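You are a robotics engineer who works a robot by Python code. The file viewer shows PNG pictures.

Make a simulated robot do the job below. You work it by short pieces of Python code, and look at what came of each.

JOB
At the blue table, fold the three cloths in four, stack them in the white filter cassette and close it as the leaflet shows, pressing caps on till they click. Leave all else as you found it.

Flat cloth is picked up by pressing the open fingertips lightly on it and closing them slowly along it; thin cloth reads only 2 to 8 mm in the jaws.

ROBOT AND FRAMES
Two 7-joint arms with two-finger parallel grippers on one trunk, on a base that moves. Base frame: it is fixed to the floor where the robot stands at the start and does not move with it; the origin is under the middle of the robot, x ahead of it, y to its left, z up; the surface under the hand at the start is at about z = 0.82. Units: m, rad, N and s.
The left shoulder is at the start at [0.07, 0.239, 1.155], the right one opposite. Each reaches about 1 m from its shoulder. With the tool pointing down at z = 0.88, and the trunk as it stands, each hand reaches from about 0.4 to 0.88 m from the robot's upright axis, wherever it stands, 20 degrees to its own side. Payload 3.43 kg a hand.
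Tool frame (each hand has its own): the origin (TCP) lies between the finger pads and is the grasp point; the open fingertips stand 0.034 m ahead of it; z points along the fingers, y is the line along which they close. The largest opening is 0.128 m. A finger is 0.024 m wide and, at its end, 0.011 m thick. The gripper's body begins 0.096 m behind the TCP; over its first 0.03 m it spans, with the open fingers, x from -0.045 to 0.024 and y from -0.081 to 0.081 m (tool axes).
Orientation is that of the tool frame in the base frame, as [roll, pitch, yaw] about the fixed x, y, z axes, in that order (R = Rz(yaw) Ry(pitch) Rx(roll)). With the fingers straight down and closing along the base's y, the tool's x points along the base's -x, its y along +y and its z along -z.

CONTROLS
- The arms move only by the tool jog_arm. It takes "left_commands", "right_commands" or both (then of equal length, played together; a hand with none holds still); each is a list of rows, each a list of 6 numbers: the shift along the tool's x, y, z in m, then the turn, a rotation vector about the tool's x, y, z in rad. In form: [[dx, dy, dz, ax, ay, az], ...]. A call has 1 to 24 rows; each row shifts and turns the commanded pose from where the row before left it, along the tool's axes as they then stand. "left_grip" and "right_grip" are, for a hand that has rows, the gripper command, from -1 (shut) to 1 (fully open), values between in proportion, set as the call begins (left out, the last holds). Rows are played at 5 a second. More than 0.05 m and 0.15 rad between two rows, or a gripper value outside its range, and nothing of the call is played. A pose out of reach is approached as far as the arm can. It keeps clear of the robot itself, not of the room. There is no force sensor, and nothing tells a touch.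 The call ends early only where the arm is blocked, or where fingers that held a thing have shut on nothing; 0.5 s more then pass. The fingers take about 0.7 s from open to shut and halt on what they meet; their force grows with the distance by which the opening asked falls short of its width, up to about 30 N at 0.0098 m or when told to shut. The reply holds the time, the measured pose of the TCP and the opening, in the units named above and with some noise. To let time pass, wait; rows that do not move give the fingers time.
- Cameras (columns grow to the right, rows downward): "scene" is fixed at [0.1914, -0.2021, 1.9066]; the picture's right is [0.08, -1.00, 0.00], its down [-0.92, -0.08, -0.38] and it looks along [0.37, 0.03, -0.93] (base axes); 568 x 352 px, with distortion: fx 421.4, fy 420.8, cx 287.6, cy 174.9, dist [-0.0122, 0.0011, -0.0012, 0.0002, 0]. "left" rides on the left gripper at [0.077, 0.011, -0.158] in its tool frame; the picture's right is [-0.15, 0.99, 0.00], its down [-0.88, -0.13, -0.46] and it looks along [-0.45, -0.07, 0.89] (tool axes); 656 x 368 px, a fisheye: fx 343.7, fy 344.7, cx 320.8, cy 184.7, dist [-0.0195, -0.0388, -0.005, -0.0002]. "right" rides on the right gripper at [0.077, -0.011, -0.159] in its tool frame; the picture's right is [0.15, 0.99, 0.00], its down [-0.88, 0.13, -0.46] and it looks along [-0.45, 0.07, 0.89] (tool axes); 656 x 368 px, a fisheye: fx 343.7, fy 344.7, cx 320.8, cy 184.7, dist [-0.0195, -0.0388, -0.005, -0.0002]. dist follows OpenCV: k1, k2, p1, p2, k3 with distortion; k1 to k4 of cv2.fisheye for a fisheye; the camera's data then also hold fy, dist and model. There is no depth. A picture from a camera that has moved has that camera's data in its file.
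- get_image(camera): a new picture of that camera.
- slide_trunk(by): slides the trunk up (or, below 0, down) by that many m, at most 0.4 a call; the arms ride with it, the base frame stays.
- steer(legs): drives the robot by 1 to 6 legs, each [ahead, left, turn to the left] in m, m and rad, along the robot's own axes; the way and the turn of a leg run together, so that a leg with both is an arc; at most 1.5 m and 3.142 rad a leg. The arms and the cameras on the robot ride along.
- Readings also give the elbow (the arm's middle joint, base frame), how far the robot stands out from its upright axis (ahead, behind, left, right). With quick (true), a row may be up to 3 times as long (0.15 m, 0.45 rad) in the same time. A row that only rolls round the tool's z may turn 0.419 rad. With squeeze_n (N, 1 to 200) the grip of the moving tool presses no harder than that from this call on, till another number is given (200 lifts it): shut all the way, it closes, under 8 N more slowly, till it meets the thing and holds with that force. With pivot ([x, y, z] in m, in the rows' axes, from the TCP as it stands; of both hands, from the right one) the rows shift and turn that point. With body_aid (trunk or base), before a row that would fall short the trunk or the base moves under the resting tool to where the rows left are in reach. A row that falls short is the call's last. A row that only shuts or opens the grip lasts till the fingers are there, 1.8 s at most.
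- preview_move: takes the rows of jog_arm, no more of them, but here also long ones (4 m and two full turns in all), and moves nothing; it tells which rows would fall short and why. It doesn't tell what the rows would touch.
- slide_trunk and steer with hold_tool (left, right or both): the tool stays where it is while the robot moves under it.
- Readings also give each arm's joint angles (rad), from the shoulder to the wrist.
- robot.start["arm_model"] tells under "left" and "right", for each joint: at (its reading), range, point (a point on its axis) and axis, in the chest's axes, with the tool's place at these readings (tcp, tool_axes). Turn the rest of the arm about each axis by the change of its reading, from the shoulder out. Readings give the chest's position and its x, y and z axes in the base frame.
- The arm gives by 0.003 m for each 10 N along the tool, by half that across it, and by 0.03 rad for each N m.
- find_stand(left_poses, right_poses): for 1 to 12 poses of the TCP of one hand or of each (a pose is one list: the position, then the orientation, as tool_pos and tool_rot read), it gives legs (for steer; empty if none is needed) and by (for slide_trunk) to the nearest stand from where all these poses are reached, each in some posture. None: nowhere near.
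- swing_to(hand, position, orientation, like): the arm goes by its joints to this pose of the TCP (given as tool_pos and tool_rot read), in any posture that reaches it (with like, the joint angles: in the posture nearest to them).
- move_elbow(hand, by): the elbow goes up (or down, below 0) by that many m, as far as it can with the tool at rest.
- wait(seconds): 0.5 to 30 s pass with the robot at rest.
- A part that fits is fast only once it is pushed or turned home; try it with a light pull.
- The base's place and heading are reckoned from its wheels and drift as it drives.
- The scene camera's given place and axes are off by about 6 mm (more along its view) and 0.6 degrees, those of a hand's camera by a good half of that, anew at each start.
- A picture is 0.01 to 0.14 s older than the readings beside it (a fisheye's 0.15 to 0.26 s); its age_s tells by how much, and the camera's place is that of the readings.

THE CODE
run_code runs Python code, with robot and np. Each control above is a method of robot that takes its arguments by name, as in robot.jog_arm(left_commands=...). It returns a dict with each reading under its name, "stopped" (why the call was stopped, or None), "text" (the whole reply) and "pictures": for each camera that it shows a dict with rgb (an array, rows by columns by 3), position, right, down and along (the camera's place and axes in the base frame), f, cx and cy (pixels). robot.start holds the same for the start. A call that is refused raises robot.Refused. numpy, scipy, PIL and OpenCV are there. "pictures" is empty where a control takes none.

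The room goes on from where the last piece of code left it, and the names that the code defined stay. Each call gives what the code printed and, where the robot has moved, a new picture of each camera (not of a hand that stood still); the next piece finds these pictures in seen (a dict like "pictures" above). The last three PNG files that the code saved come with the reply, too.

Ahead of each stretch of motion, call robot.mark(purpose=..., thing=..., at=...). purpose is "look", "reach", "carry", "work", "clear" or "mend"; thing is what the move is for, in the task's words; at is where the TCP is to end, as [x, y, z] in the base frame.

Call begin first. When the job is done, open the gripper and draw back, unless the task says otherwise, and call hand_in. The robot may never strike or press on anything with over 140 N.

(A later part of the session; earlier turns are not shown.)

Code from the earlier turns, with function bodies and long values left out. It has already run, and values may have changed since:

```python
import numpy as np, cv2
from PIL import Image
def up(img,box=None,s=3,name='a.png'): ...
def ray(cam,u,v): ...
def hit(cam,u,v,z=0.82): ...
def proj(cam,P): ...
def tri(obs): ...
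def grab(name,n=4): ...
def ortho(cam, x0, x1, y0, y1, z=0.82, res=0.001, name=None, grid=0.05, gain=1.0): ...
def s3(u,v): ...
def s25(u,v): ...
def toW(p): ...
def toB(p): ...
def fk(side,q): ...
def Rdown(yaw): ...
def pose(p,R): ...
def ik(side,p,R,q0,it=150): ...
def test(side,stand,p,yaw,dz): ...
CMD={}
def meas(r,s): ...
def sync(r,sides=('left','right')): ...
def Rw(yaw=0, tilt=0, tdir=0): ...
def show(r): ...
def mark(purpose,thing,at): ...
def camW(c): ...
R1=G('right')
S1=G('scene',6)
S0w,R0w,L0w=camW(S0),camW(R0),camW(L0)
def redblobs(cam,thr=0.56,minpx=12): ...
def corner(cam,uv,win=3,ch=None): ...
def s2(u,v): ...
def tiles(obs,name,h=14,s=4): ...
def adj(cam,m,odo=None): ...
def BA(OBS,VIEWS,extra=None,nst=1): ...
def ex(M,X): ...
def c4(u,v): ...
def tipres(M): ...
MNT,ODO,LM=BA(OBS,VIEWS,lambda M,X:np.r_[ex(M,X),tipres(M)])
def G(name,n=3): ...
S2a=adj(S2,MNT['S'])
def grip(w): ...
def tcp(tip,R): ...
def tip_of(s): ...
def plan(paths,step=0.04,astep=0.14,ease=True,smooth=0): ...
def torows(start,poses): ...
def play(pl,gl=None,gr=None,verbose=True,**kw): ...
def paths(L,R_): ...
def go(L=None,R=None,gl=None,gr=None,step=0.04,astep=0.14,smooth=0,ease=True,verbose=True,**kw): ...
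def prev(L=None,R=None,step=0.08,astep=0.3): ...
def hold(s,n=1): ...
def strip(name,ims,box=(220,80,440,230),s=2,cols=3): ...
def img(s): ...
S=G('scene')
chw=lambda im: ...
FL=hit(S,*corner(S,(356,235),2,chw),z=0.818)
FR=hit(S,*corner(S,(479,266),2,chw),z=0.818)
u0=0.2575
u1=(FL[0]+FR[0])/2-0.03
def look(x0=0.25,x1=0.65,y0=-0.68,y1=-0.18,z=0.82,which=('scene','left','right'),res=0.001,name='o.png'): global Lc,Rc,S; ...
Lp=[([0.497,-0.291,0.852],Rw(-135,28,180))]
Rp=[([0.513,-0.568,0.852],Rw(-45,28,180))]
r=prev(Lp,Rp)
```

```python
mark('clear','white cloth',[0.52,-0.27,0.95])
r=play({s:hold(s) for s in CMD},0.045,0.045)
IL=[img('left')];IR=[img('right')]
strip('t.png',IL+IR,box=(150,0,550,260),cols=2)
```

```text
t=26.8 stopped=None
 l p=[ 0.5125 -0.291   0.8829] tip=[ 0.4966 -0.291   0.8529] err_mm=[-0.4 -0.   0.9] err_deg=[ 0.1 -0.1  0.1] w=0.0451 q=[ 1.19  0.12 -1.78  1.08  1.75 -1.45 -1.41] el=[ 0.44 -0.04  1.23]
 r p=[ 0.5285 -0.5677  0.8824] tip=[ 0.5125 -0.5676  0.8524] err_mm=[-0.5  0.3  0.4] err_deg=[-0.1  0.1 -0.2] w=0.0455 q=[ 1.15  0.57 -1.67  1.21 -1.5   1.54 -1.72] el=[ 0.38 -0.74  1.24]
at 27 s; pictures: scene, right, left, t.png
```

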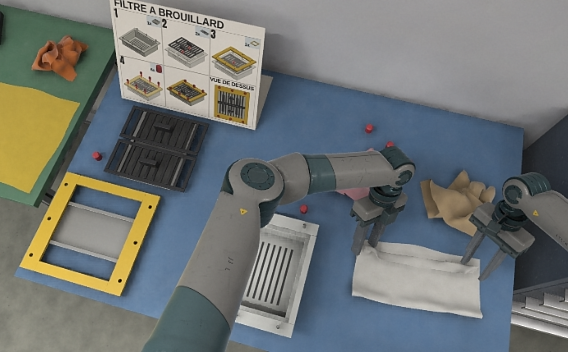

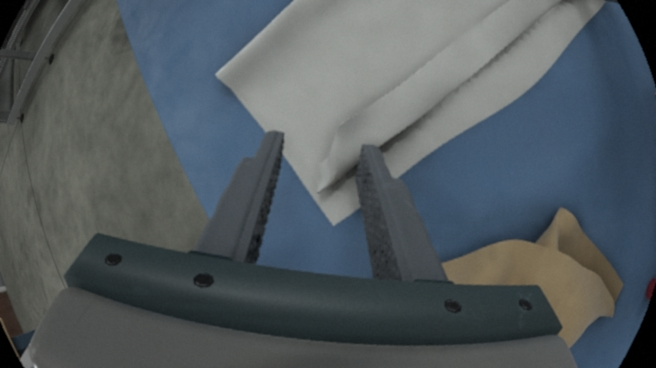

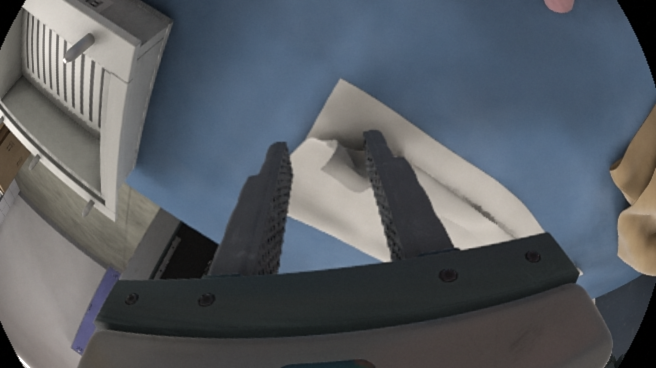

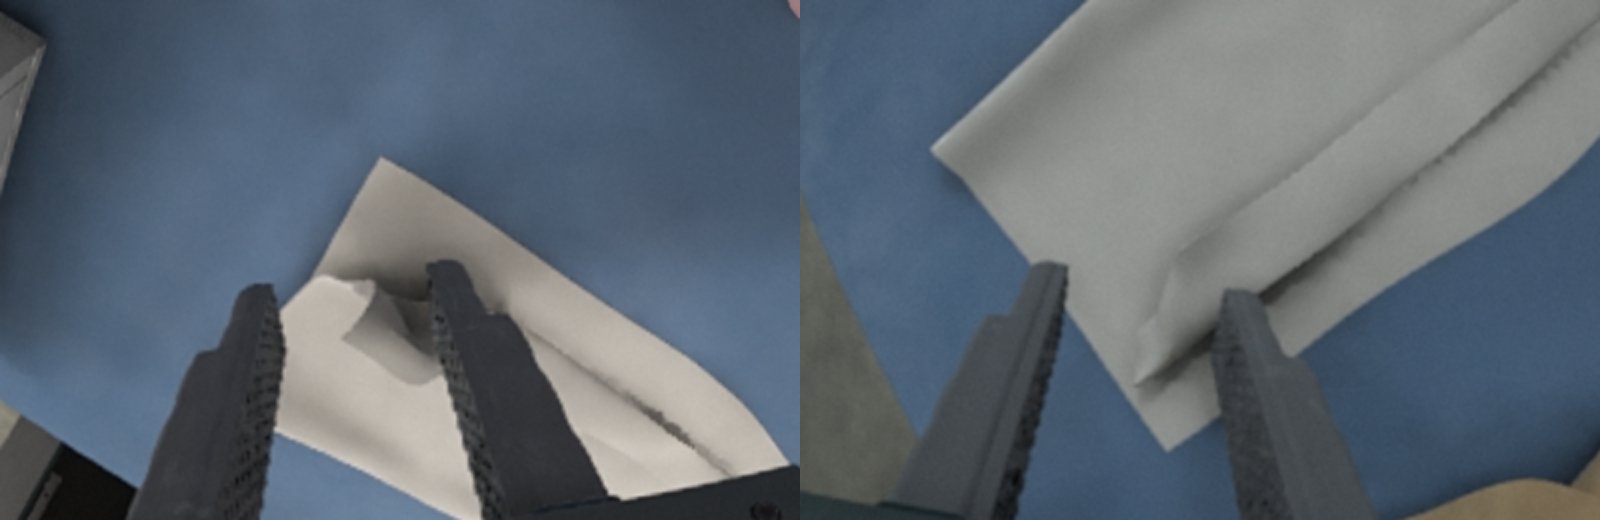

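```python
look(0.33,0.60,-0.65,-0.23,z=0.825,res=0.0008)
up(Lc['rgb'],(230,60,560,260),4.5,'l.png');up(Rc['rgb'],(200,0,620,240),3.7,'r.png')
```

```text
at 27 s; pictures: o.png, l.png, r.png
```

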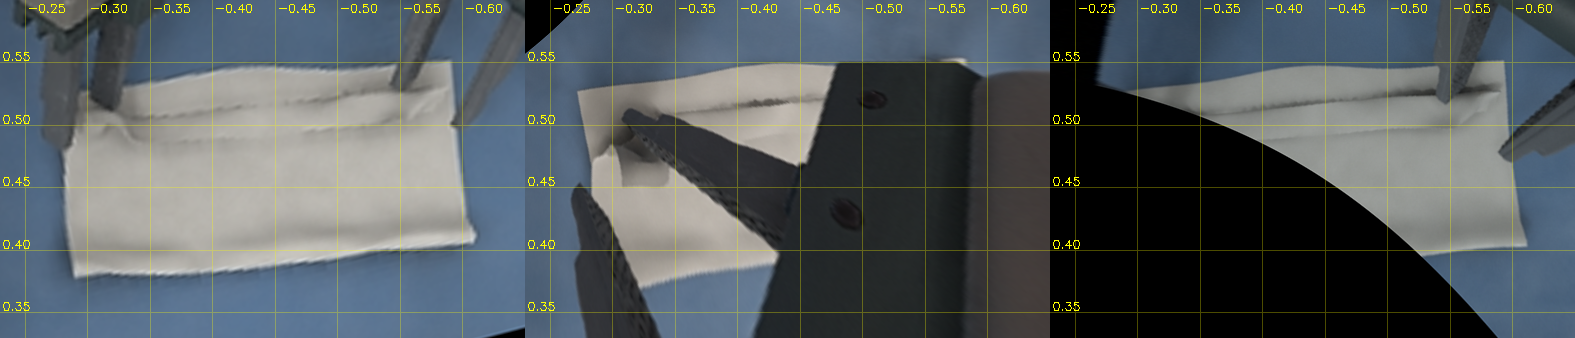

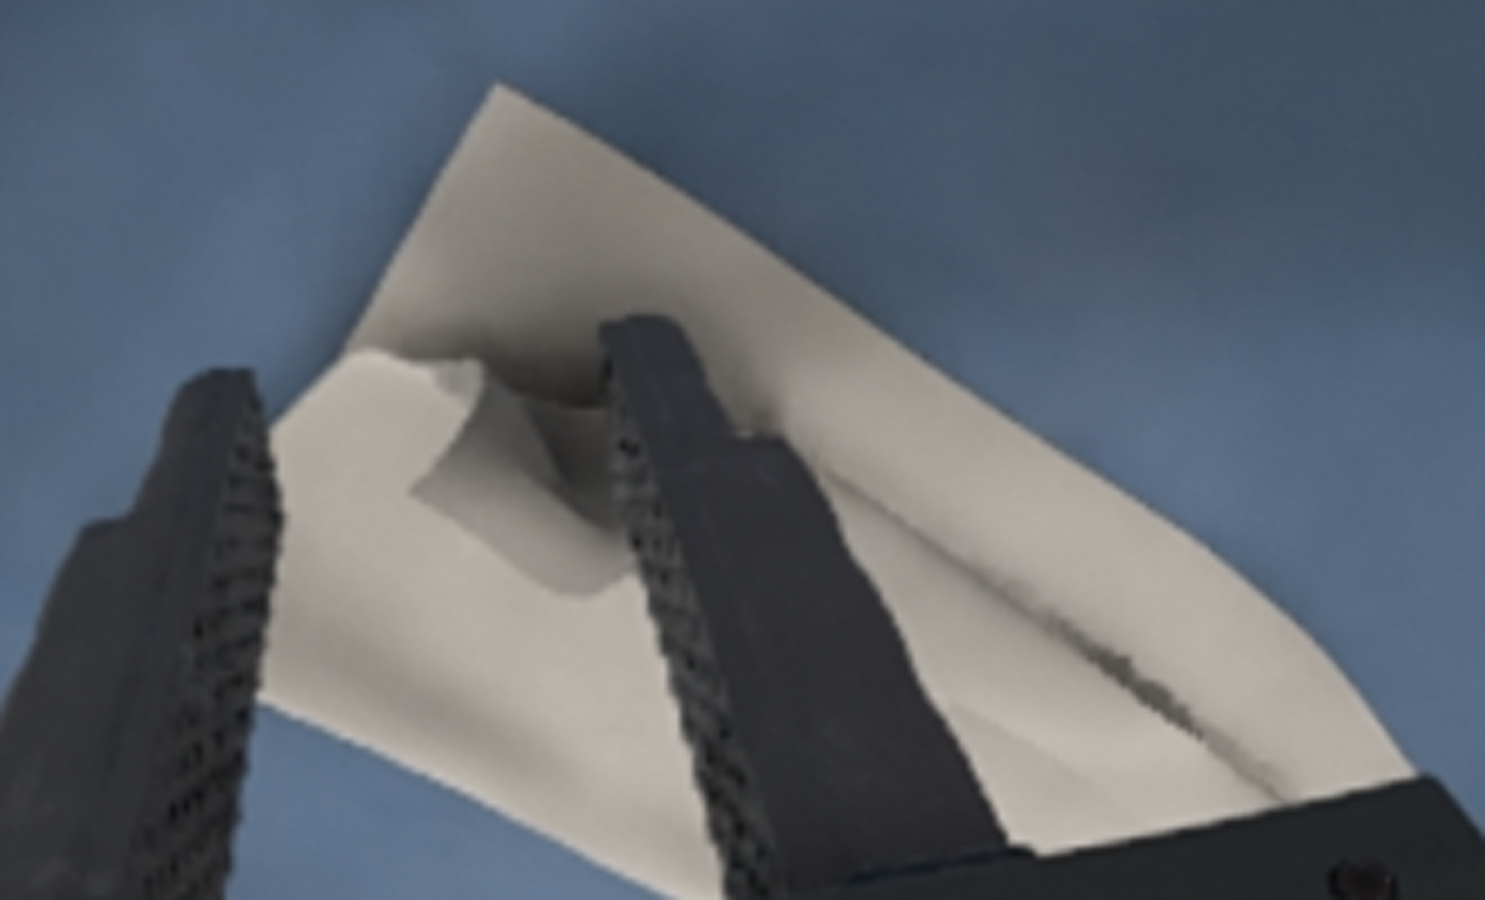

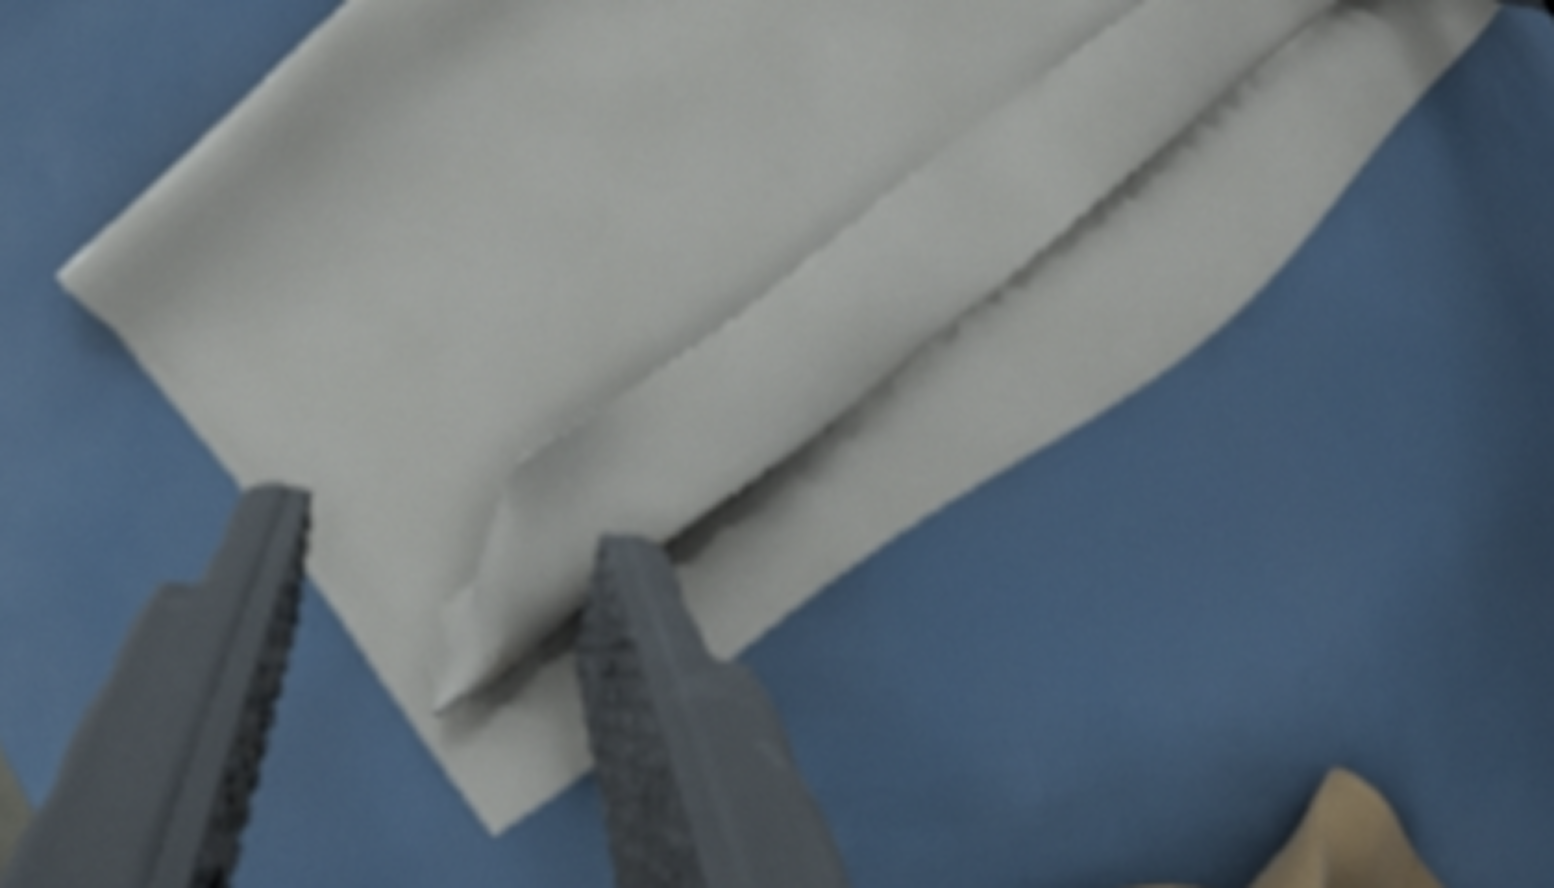

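```python
RL=Rw(-176);RR=Rw(4)
Lp=[([0.50,-0.295,0.885],Rw(-140,20,180)),([0.456,-0.345,0.875],RL),([0.456,-0.345,0.835],RL),([0.456,-0.345,0.8235],RL)]
Rp=[([0.512,-0.567,0.885],Rw(-40,20,180)),([0.470,-0.535,0.875],RR),([0.470,-0.535,0.835],RR),([0.470,-0.535,0.8235],RR)]
r=prev(Lp,Rp,step=0.03,astep=0.14)
if 'short' not in r['text']:
    mark('mend','white cloth',tcp(*Lp[-1]))
    go(Lp,Rp,0.06,0.06,step=[0.025,0.025,0.02,0.006],smooth=1)
    look(0.33,0.60,-0.65,-0.23,z=0.828,res=0.0008)
```

```text
every row is in reach
t=29.8 stopped=None
 l p=[ 0.4555 -0.345   0.859 ] tip=[ 0.4555 -0.3451  0.825 ] err_mm=[-0.5 -0.   1.5] err_deg=[-0.   0.1 -0. ] w=0.0602 q=[ 1.23  0.11 -1.98  1.6   1.19 -1.16 -1.44] el=[ 0.44 -0.04  1.24]
 r p=[ 0.4699 -0.5347  0.8588] tip=[ 0.4699 -0.5348  0.8248] err_mm=[-0.1  0.3  1.3] err_deg=[-0.1 -0.  -0.1] w=0.0605 q=[ 1.12  0.76 -1.79  1.84 -2.07  1.17 -1.99] el=[ 0.33 -0.81  1.24]
at 30 s; pictures: scene, right, left, o.png
```

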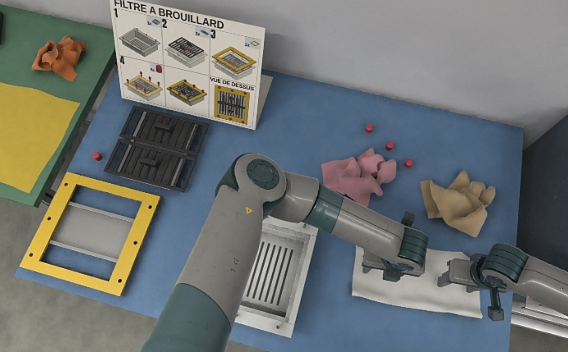

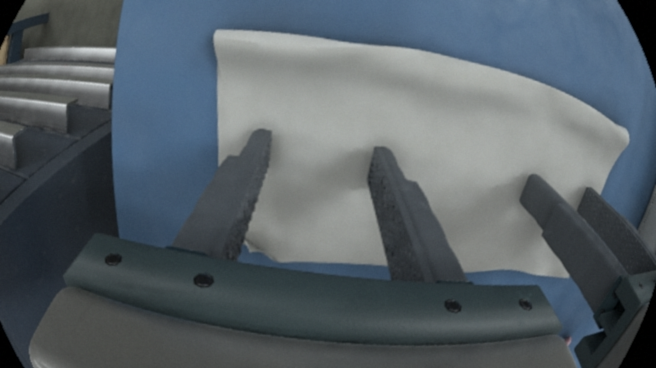

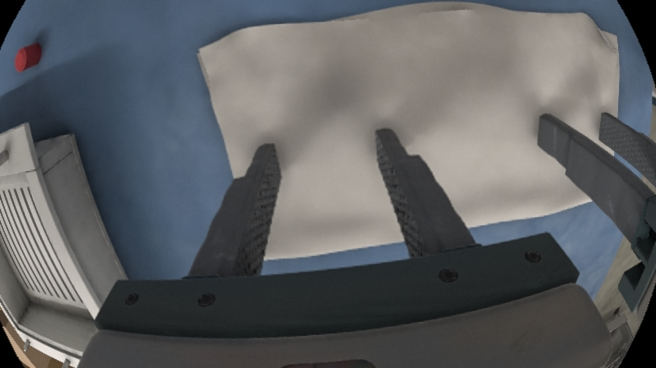

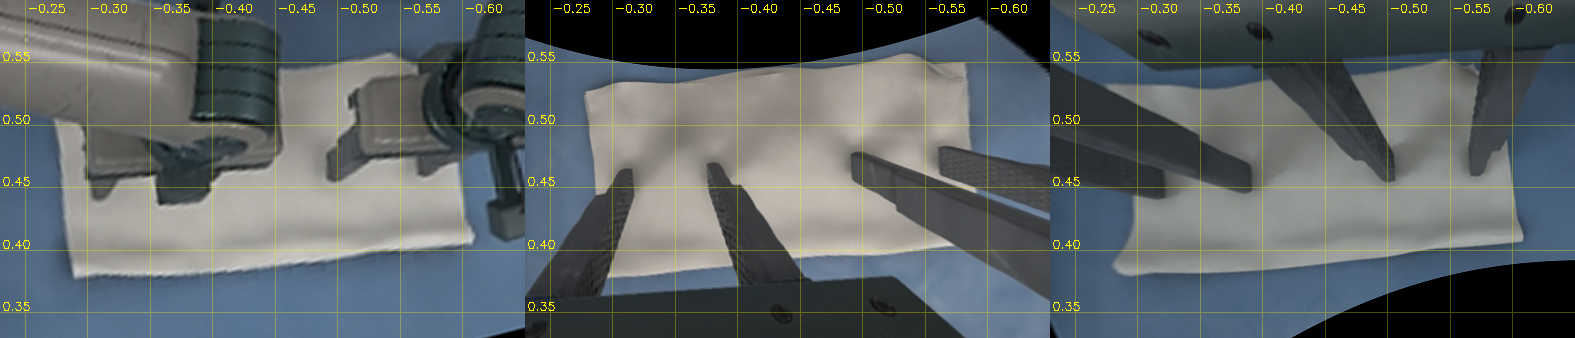

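```python
mark('work','white cloth',[0.456,-0.345,0.853])
r=go([([0.456,-0.345,0.8185],RL)],[([0.470,-0.535,0.8185],RR)],step=0.005)
look(0.33,0.60,-0.65,-0.23,z=0.823,res=0.0008)
```

```text
t=30.4 stopped=None
 l p=[ 0.455  -0.3445  0.8563] tip=[ 0.455  -0.3445  0.8223] err_mm=[-1.   0.5  3.8] err_deg=[0.1 0.  0.1] w=0.0602 q=[ 1.23  0.11 -1.98  1.59  1.18 -1.16 -1.44] el=[ 0.44 -0.04  1.24]
 r p=[ 0.4697 -0.5348  0.8556] tip=[ 0.4698 -0.5348  0.8216] err_mm=[-0.3  0.2  3.1] err_deg=[-0.1 -0.1 -0.1] w=0.0605 q=[ 1.11  0.76 -1.79  1.83 -2.08  1.16 -1.99] el=[ 0.33 -0.81  1.24]
at 30 s; pictures: scene, right, o.png
```

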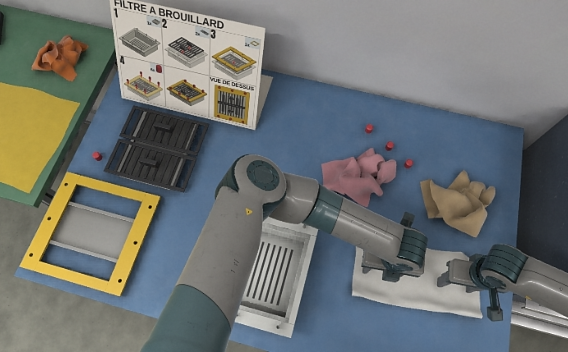

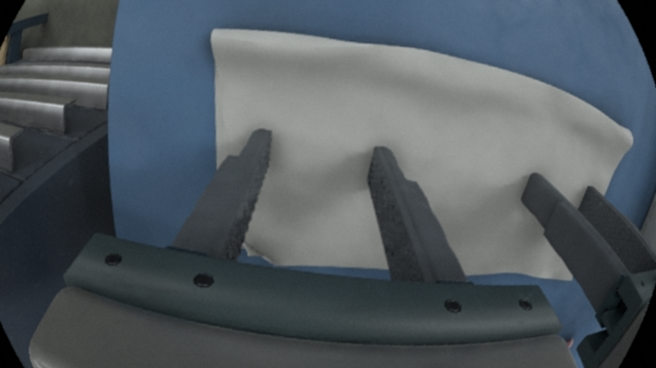

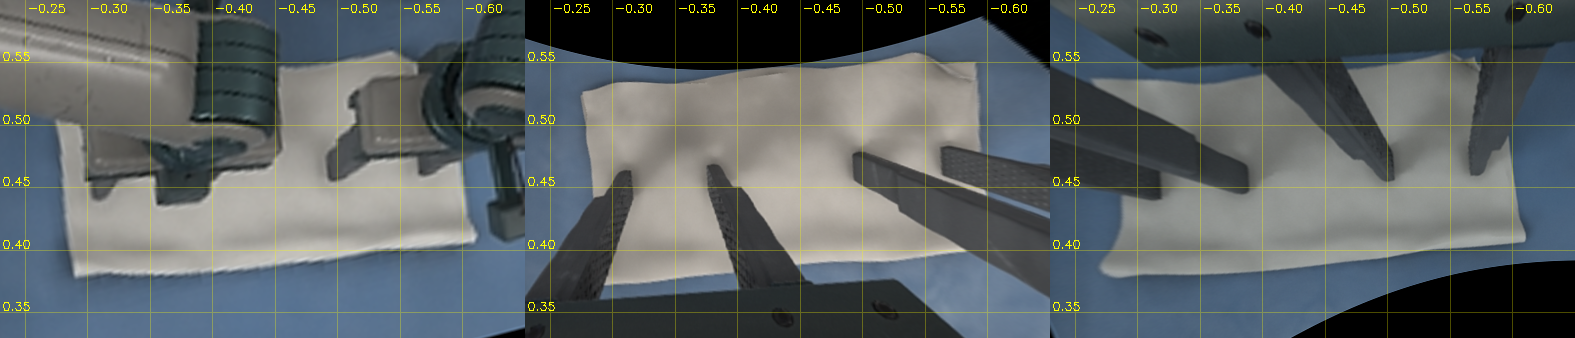

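```python
RL=Rw(-175.5);RR=Rw(4.5)
ax=np.array([-np.sin(np.radians(4.5)),np.cos(np.radians(4.5)),0])
pL=np.array([0.459,-0.310,0.817]);pR=np.array([0.480,-0.574,0.8165])
Lp=[([0.456,-0.342,0.838],RL),(pL+[0,0,0.021],RL),(pL,RL)];Rp=[([0.471,-0.538,0.838],RR),(pR+[0,0,0.021],RR),(pR,RR)]
mark('reach','white cloth',tcp(pL,RL))
go(Lp,Rp,step=[0.015,0.02,0.008])
IL=[img('left')];IR=[img('right')]
mark('work','white cloth',tcp(pL,RL))
for i,w in enumerate((0.04,0.02)):
    go([(pL-ax*0.005*(i+1),RL)],[(pR+ax*0.005*(i+1),RR)],w,w)
    IL.append(img('left'));IR.append(img('right'))
strip('t.png',IL+IR,box=(200,20,460,270))
```

```text
t=32.3 stopped=None
 l p=[ 0.4585 -0.3095  0.8559] tip=[ 0.4586 -0.3096  0.8219] err_mm=[-0.5  0.5  4.9] err_deg=[-0.2 -0.1 -0. ] w=0.0598 q=[ 1.24  0.19 -2.    1.64  1.17 -1.13 -1.44] el=[ 0.44 -0.01  1.25]
 r p=[ 0.4798 -0.5735  0.8552] tip=[ 0.4799 -0.5734  0.8212] err_mm=[-0.2  0.5  4.7] err_deg=[ 0.2 -0.2 -0.1] w=0.0602 q=[ 1.12  0.82 -1.79  1.79 -2.04  1.12 -2.11] el=[ 0.32 -0.83  1.25]
t=33.1 stopped=None
 l p=[ 0.459  -0.3143  0.8558] tip=[ 0.4591 -0.3145  0.8218] err_mm=[-0.3  0.7  4.8] err_deg=[-0.5 -0.2 -0. ] w=0.0395 q=[ 1.24  0.18 -1.99  1.64  1.17 -1.13 -1.44] el=[ 0.44 -0.01  1.25]
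 r p=[ 0.4797 -0.5681  0.8552] tip=[ 0.4797 -0.5679  0.8212] err_mm=[0.1 0.9 4.7] err_deg=[ 0.4  0.  -0.1] w=0.0374 q=[ 1.12  0.81 -1.79  1.79 -2.04  1.12 -2.1 ] el=[ 0.32 -0.82  1.25]
t=34.2 stopped=None
 l p=[ 0.4594 -0.3212  0.856 ] tip=[ 0.4594 -0.3214  0.822 ] err_mm=[-0.4 -1.2  5. ] err_deg=[-0.4 -0.1 -0.2] w=0.0182 q=[ 1.24  0.16 -1.99  1.62  1.18 -1.14 -1.44] el=[ 0.44 -0.02  1.24]
 r p=[ 0.4794 -0.5632  0.8553] tip=[ 0.4795 -0.5629  0.8213] err_mm=[0.2 0.8 4.8] err_deg=[ 0.5 -0.1 -0.1] w=0.0199 q=[ 1.11  0.81 -1.79  1.8  -2.04  1.13 -2.09] el=[ 0.32 -0.82  1.25]
at 34 s; pictures: scene, right, left, t.png
```

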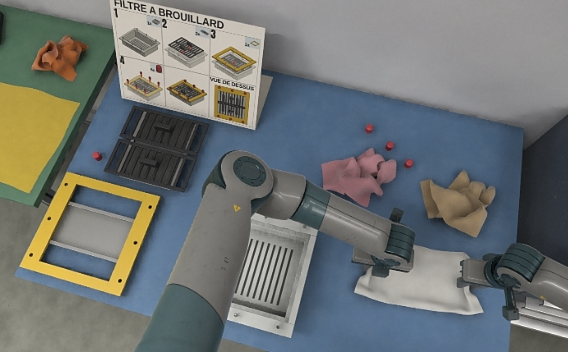

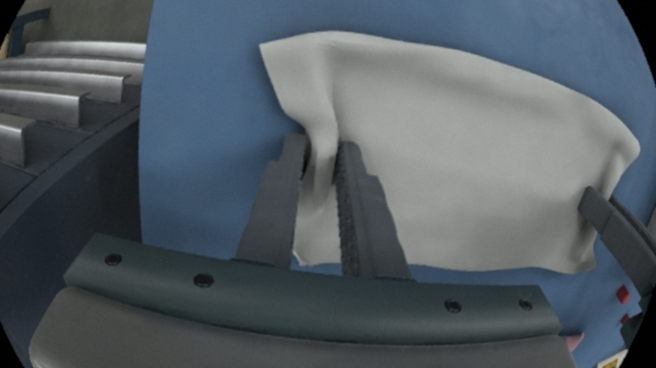

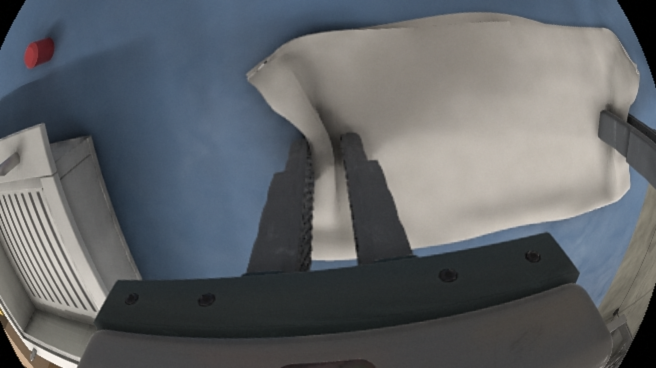

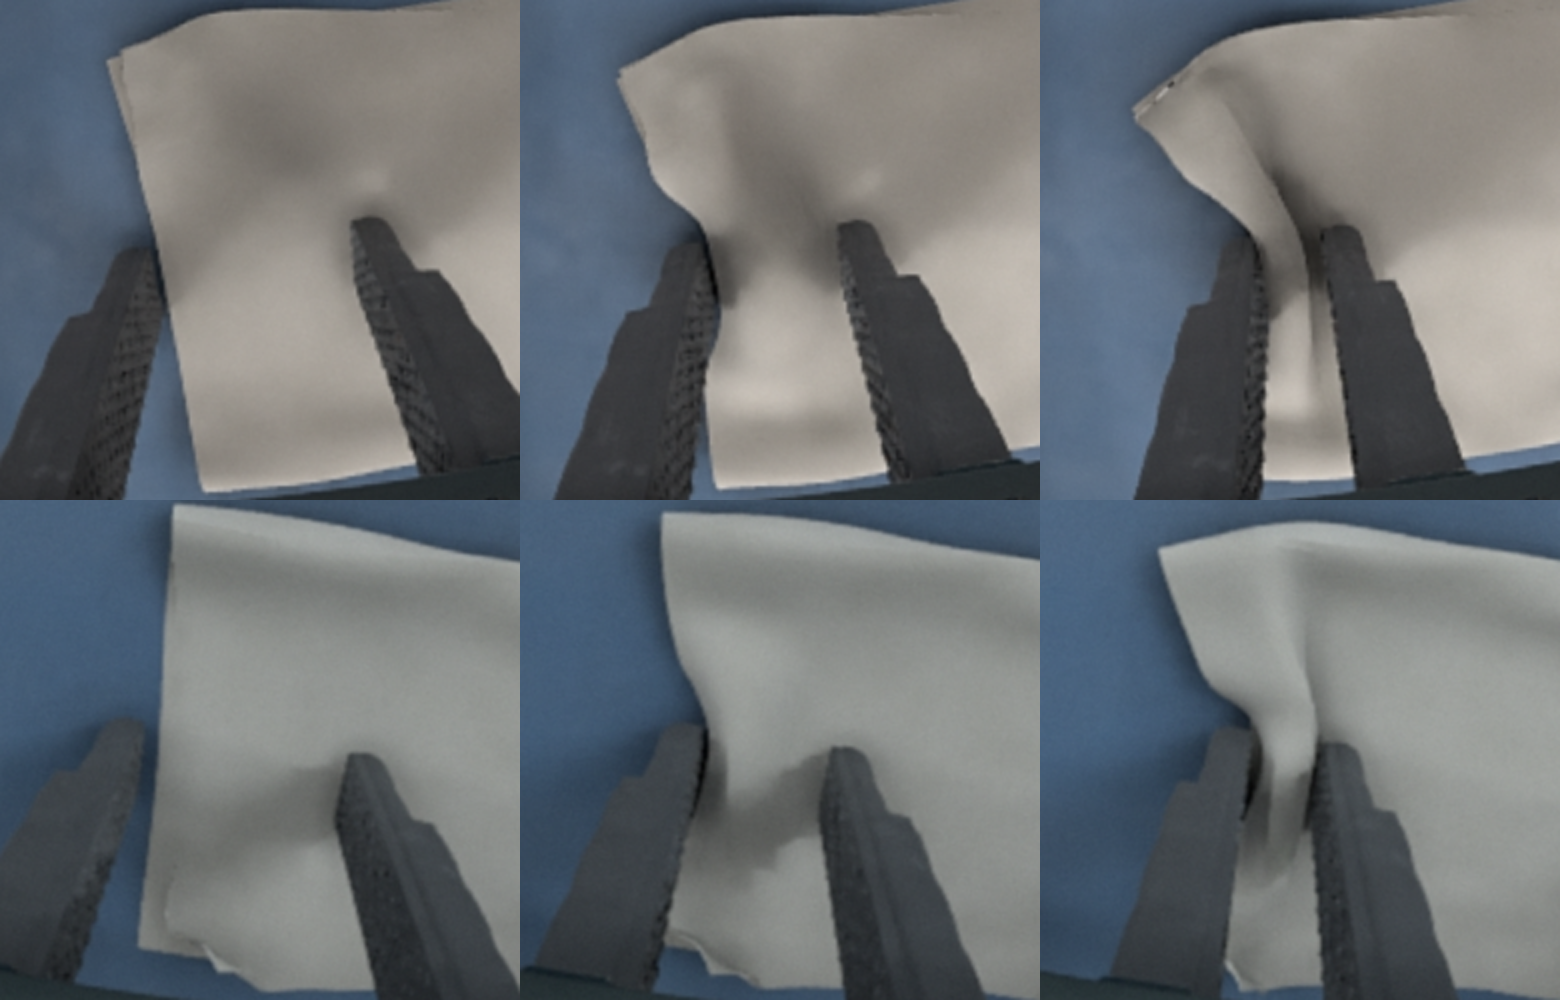

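```python
go([(pL-ax*0.014+[0,0,0.001],RL)],[(pR+ax*0.014+[0,0,0.001],RR)],0,0)
R1a=adj(R1,MNT['R'],ODO[0]);R0a=adj(R0w,MNT['R'],ODO[0]);S1a=adj(S1,MNT['S'])
T=[]
for c,z in ((R1a,0.822),(R1a,0.875),(S2a,0.822),(S2a,0.875)):
    ortho(c,0.22,0.54,-0.19,0.13,z=z,res=0.0005,name='o.png',grid=0.02);T.append(np.array(Image.open('o.png')))
Image.fromarray(np.vstack([np.hstack(T[:2]),np.hstack(T[2:])])).save('o.png')
```

```text
t=35.1 stopped=None
 l p=[ 0.4601 -0.3233  0.8561] tip=[ 0.4601 -0.3234  0.8221] err_mm=[0.  0.6 4.1] err_deg=[-0.1 -0.   0.1] w=0.0038 q=[ 1.24  0.16 -1.99  1.62  1.18 -1.14 -1.44] el=[ 0.44 -0.02  1.24]
 r p=[ 0.4792 -0.5599  0.8553] tip=[ 0.4792 -0.5599  0.8213] err_mm=[0.3 0.2 3.8] err_deg=[-0. -0.  0.] w=0.0112 q=[ 1.12  0.8  -1.79  1.8  -2.05  1.14 -2.08] el=[ 0.32 -0.82  1.25]
at 35 s; pictures: scene, right, left, o.png
```

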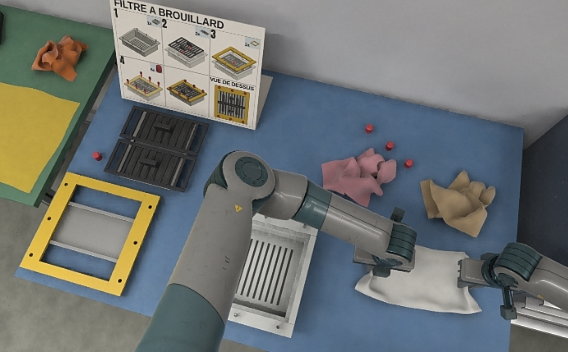

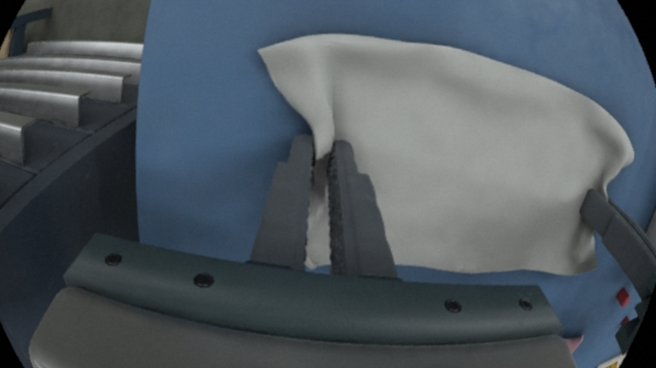

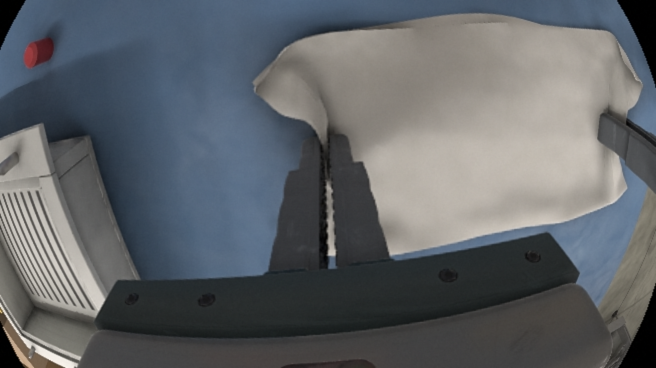

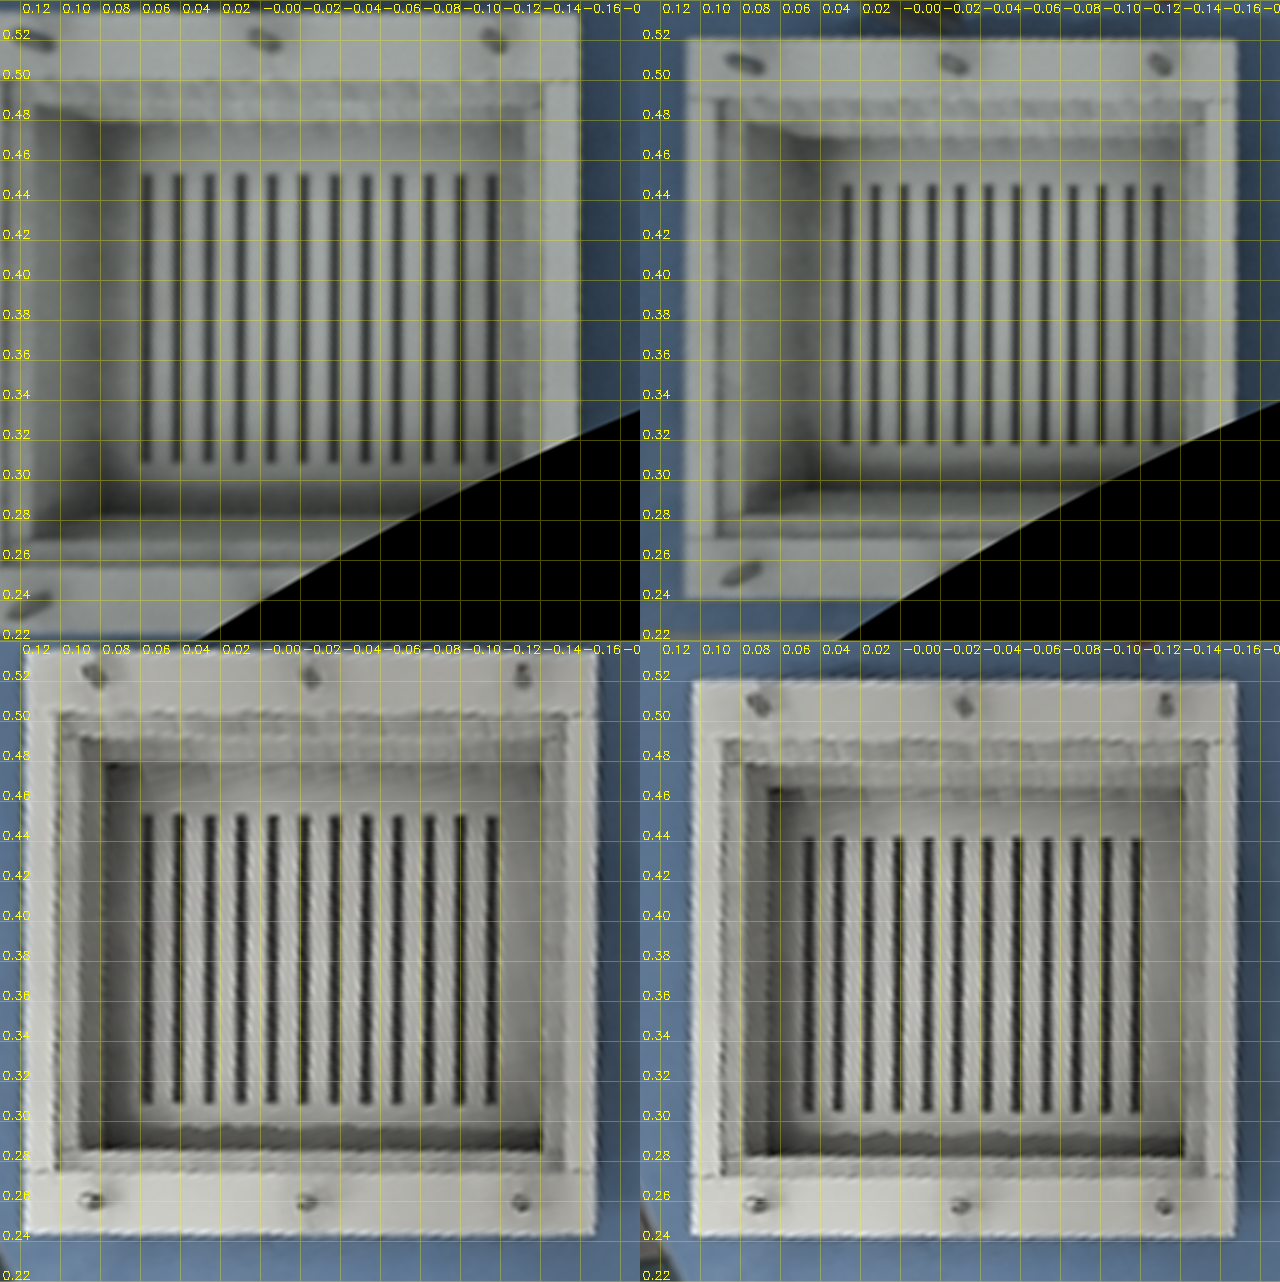

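```python
Lp=[([0.461,-0.330,0.85],Rw(-176,5,-90)),([0.463,-0.352,0.90],Rw(-177,18,-90)),([0.462,-0.350,0.95],Rw(-178,20,-90))]
Rp=[([0.478,-0.553,0.85],Rw(4,5,90)),([0.476,-0.530,0.90],Rw(3,18,90)),([0.470,-0.525,0.95],Rw(2,20,90))]
L2p=[([0.45,-0.30,1.01],Rw(-179,20,-90)),([0.386,0.085,1.01],Rw(-180,22,-90)),([0.386,0.085,0.935],Rw(-180,35,-90))]
R2p=[([0.455,-0.475,1.01],Rw(1,20,90)),([0.386,-0.085,1.01],Rw(0,18,90)),([0.386,-0.075,0.838],Rw(0,10,90))]
r=prev(Lp+L2p,Rp+R2p,step=0.04,astep=0.14)
mark('carry','white cloth',tcp(*Lp[-1]))
go(Lp,Rp,step=0.02,astep=0.1,smooth=1)
Lc=G('left');Rc=G('right');up(Lc['rgb'],None,2,'l.png');up(Rc['rgb'],None,2,'r.png')
```

```text
every row is in reach
t=37.8 stopped=None
 l p=[ 0.4608 -0.338   0.9832] tip=[ 0.4609 -0.3495  0.9512] err_mm=[-1.2  0.4  1.3] err_deg=[ 0.3 -0.1  0.1] w=0.0032 q=[ 1.35  0.37 -1.83  1.92  1.23 -0.98 -1.48] el=[0.44 0.07 1.3 ]
 r p=[ 0.4694 -0.5355  0.9834] tip=[ 0.4695 -0.5239  0.9514] err_mm=[-0.6  1.1  1.5] err_deg=[-0.1 -0.1 -0.3] w=0.0024 q=[ 1.22  1.01 -1.65  2.01 -1.72  1.02 -2.2 ] el=[ 0.28 -0.88  1.3 ]
at 38 s; pictures: scene, right, left, l.png, r.png
```

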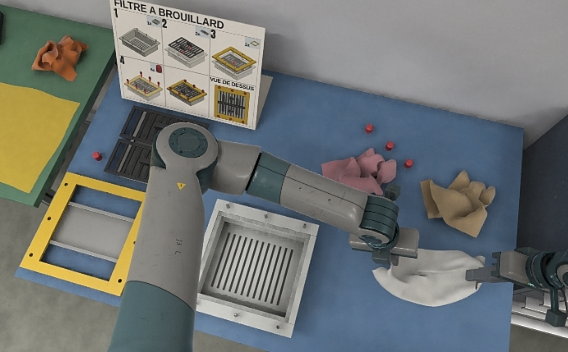

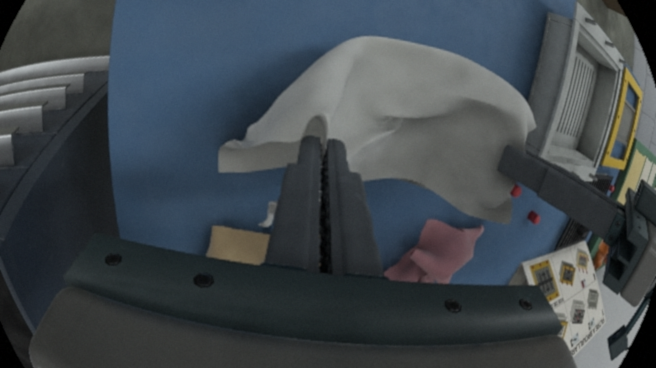

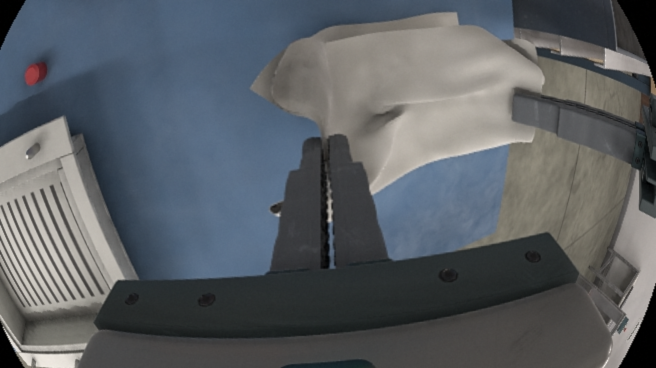

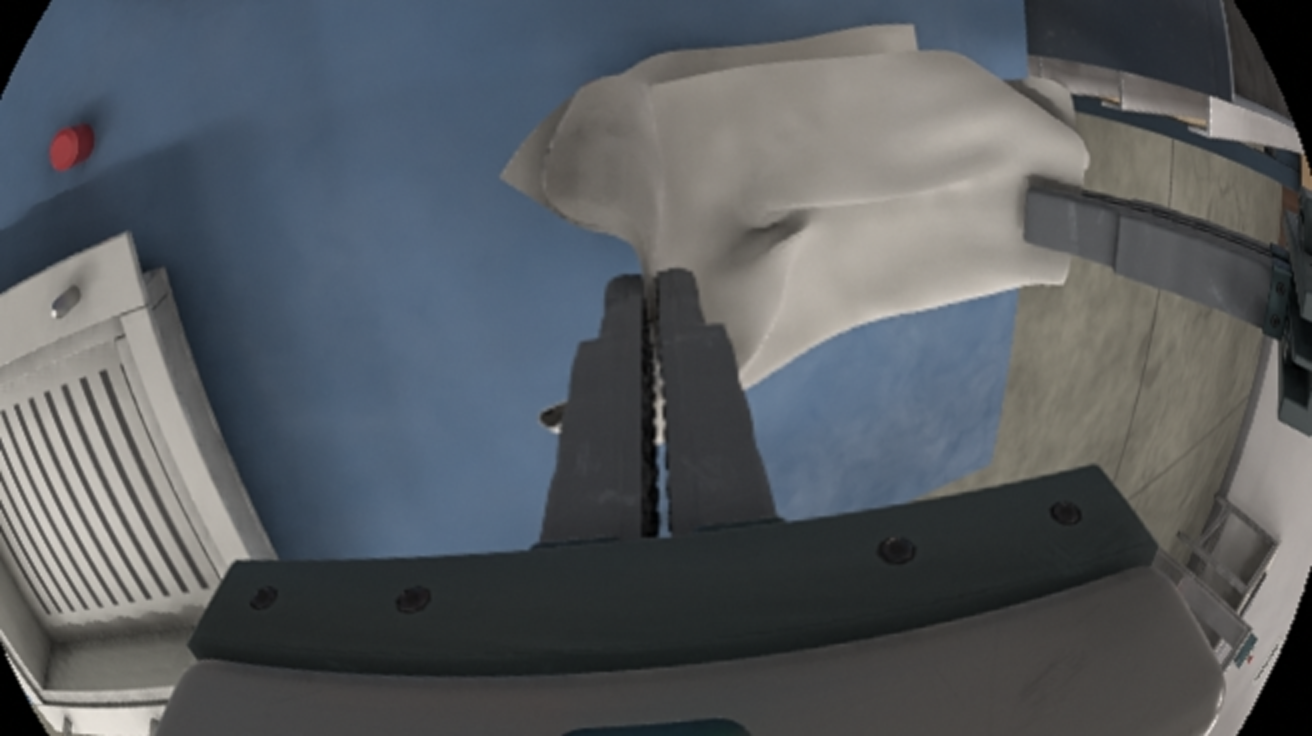

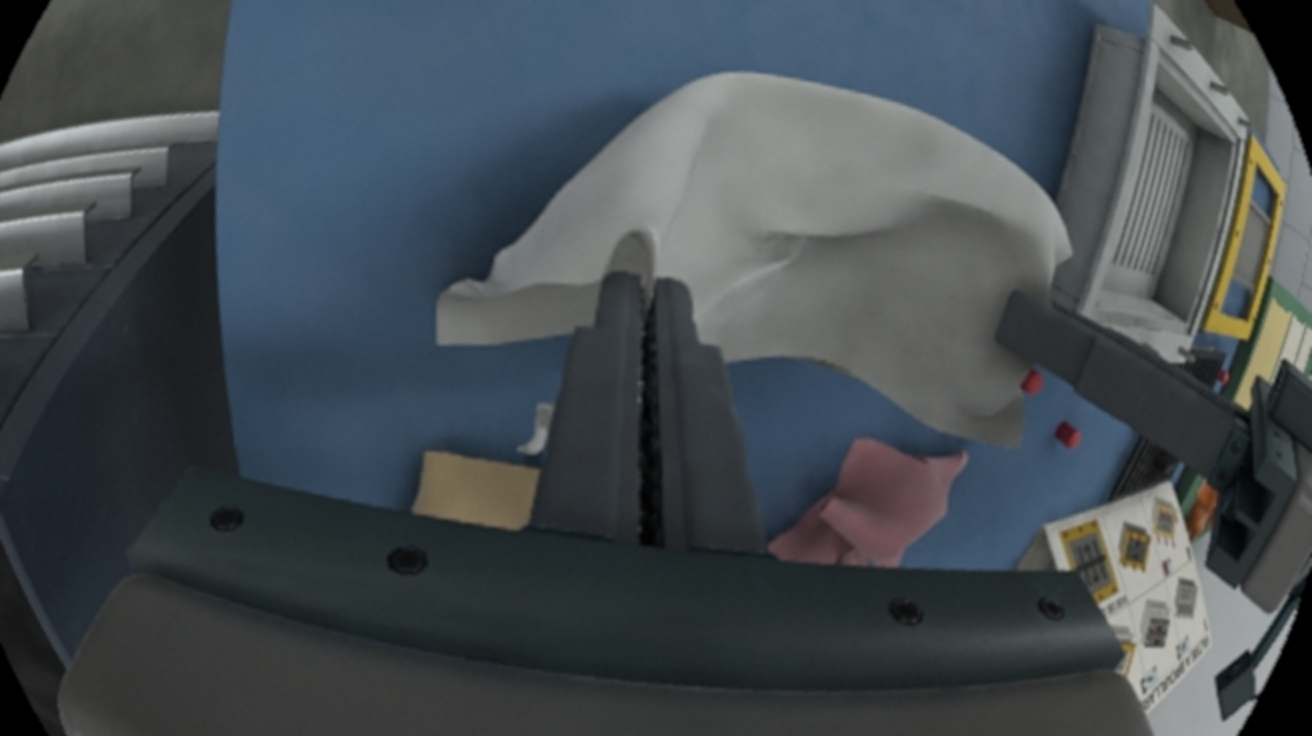

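```python
S=G('scene',6)
def enh(im,lo=60,hi=210): return np.clip((im.astype(float)-lo)*255/(hi-lo),0,255).astype(np.uint8)
up(S['rgb'],(340,210,520,330),8,'s.png');up(enh(Lc['rgb'],40,200),(230,0,570,230),4.5,'l.png');up(enh(Rc['rgb'],30,180),(200,20,560,250),4.3,'r.png')
```

```text
at 38 s; pictures: s.png, l.png, r.png
```

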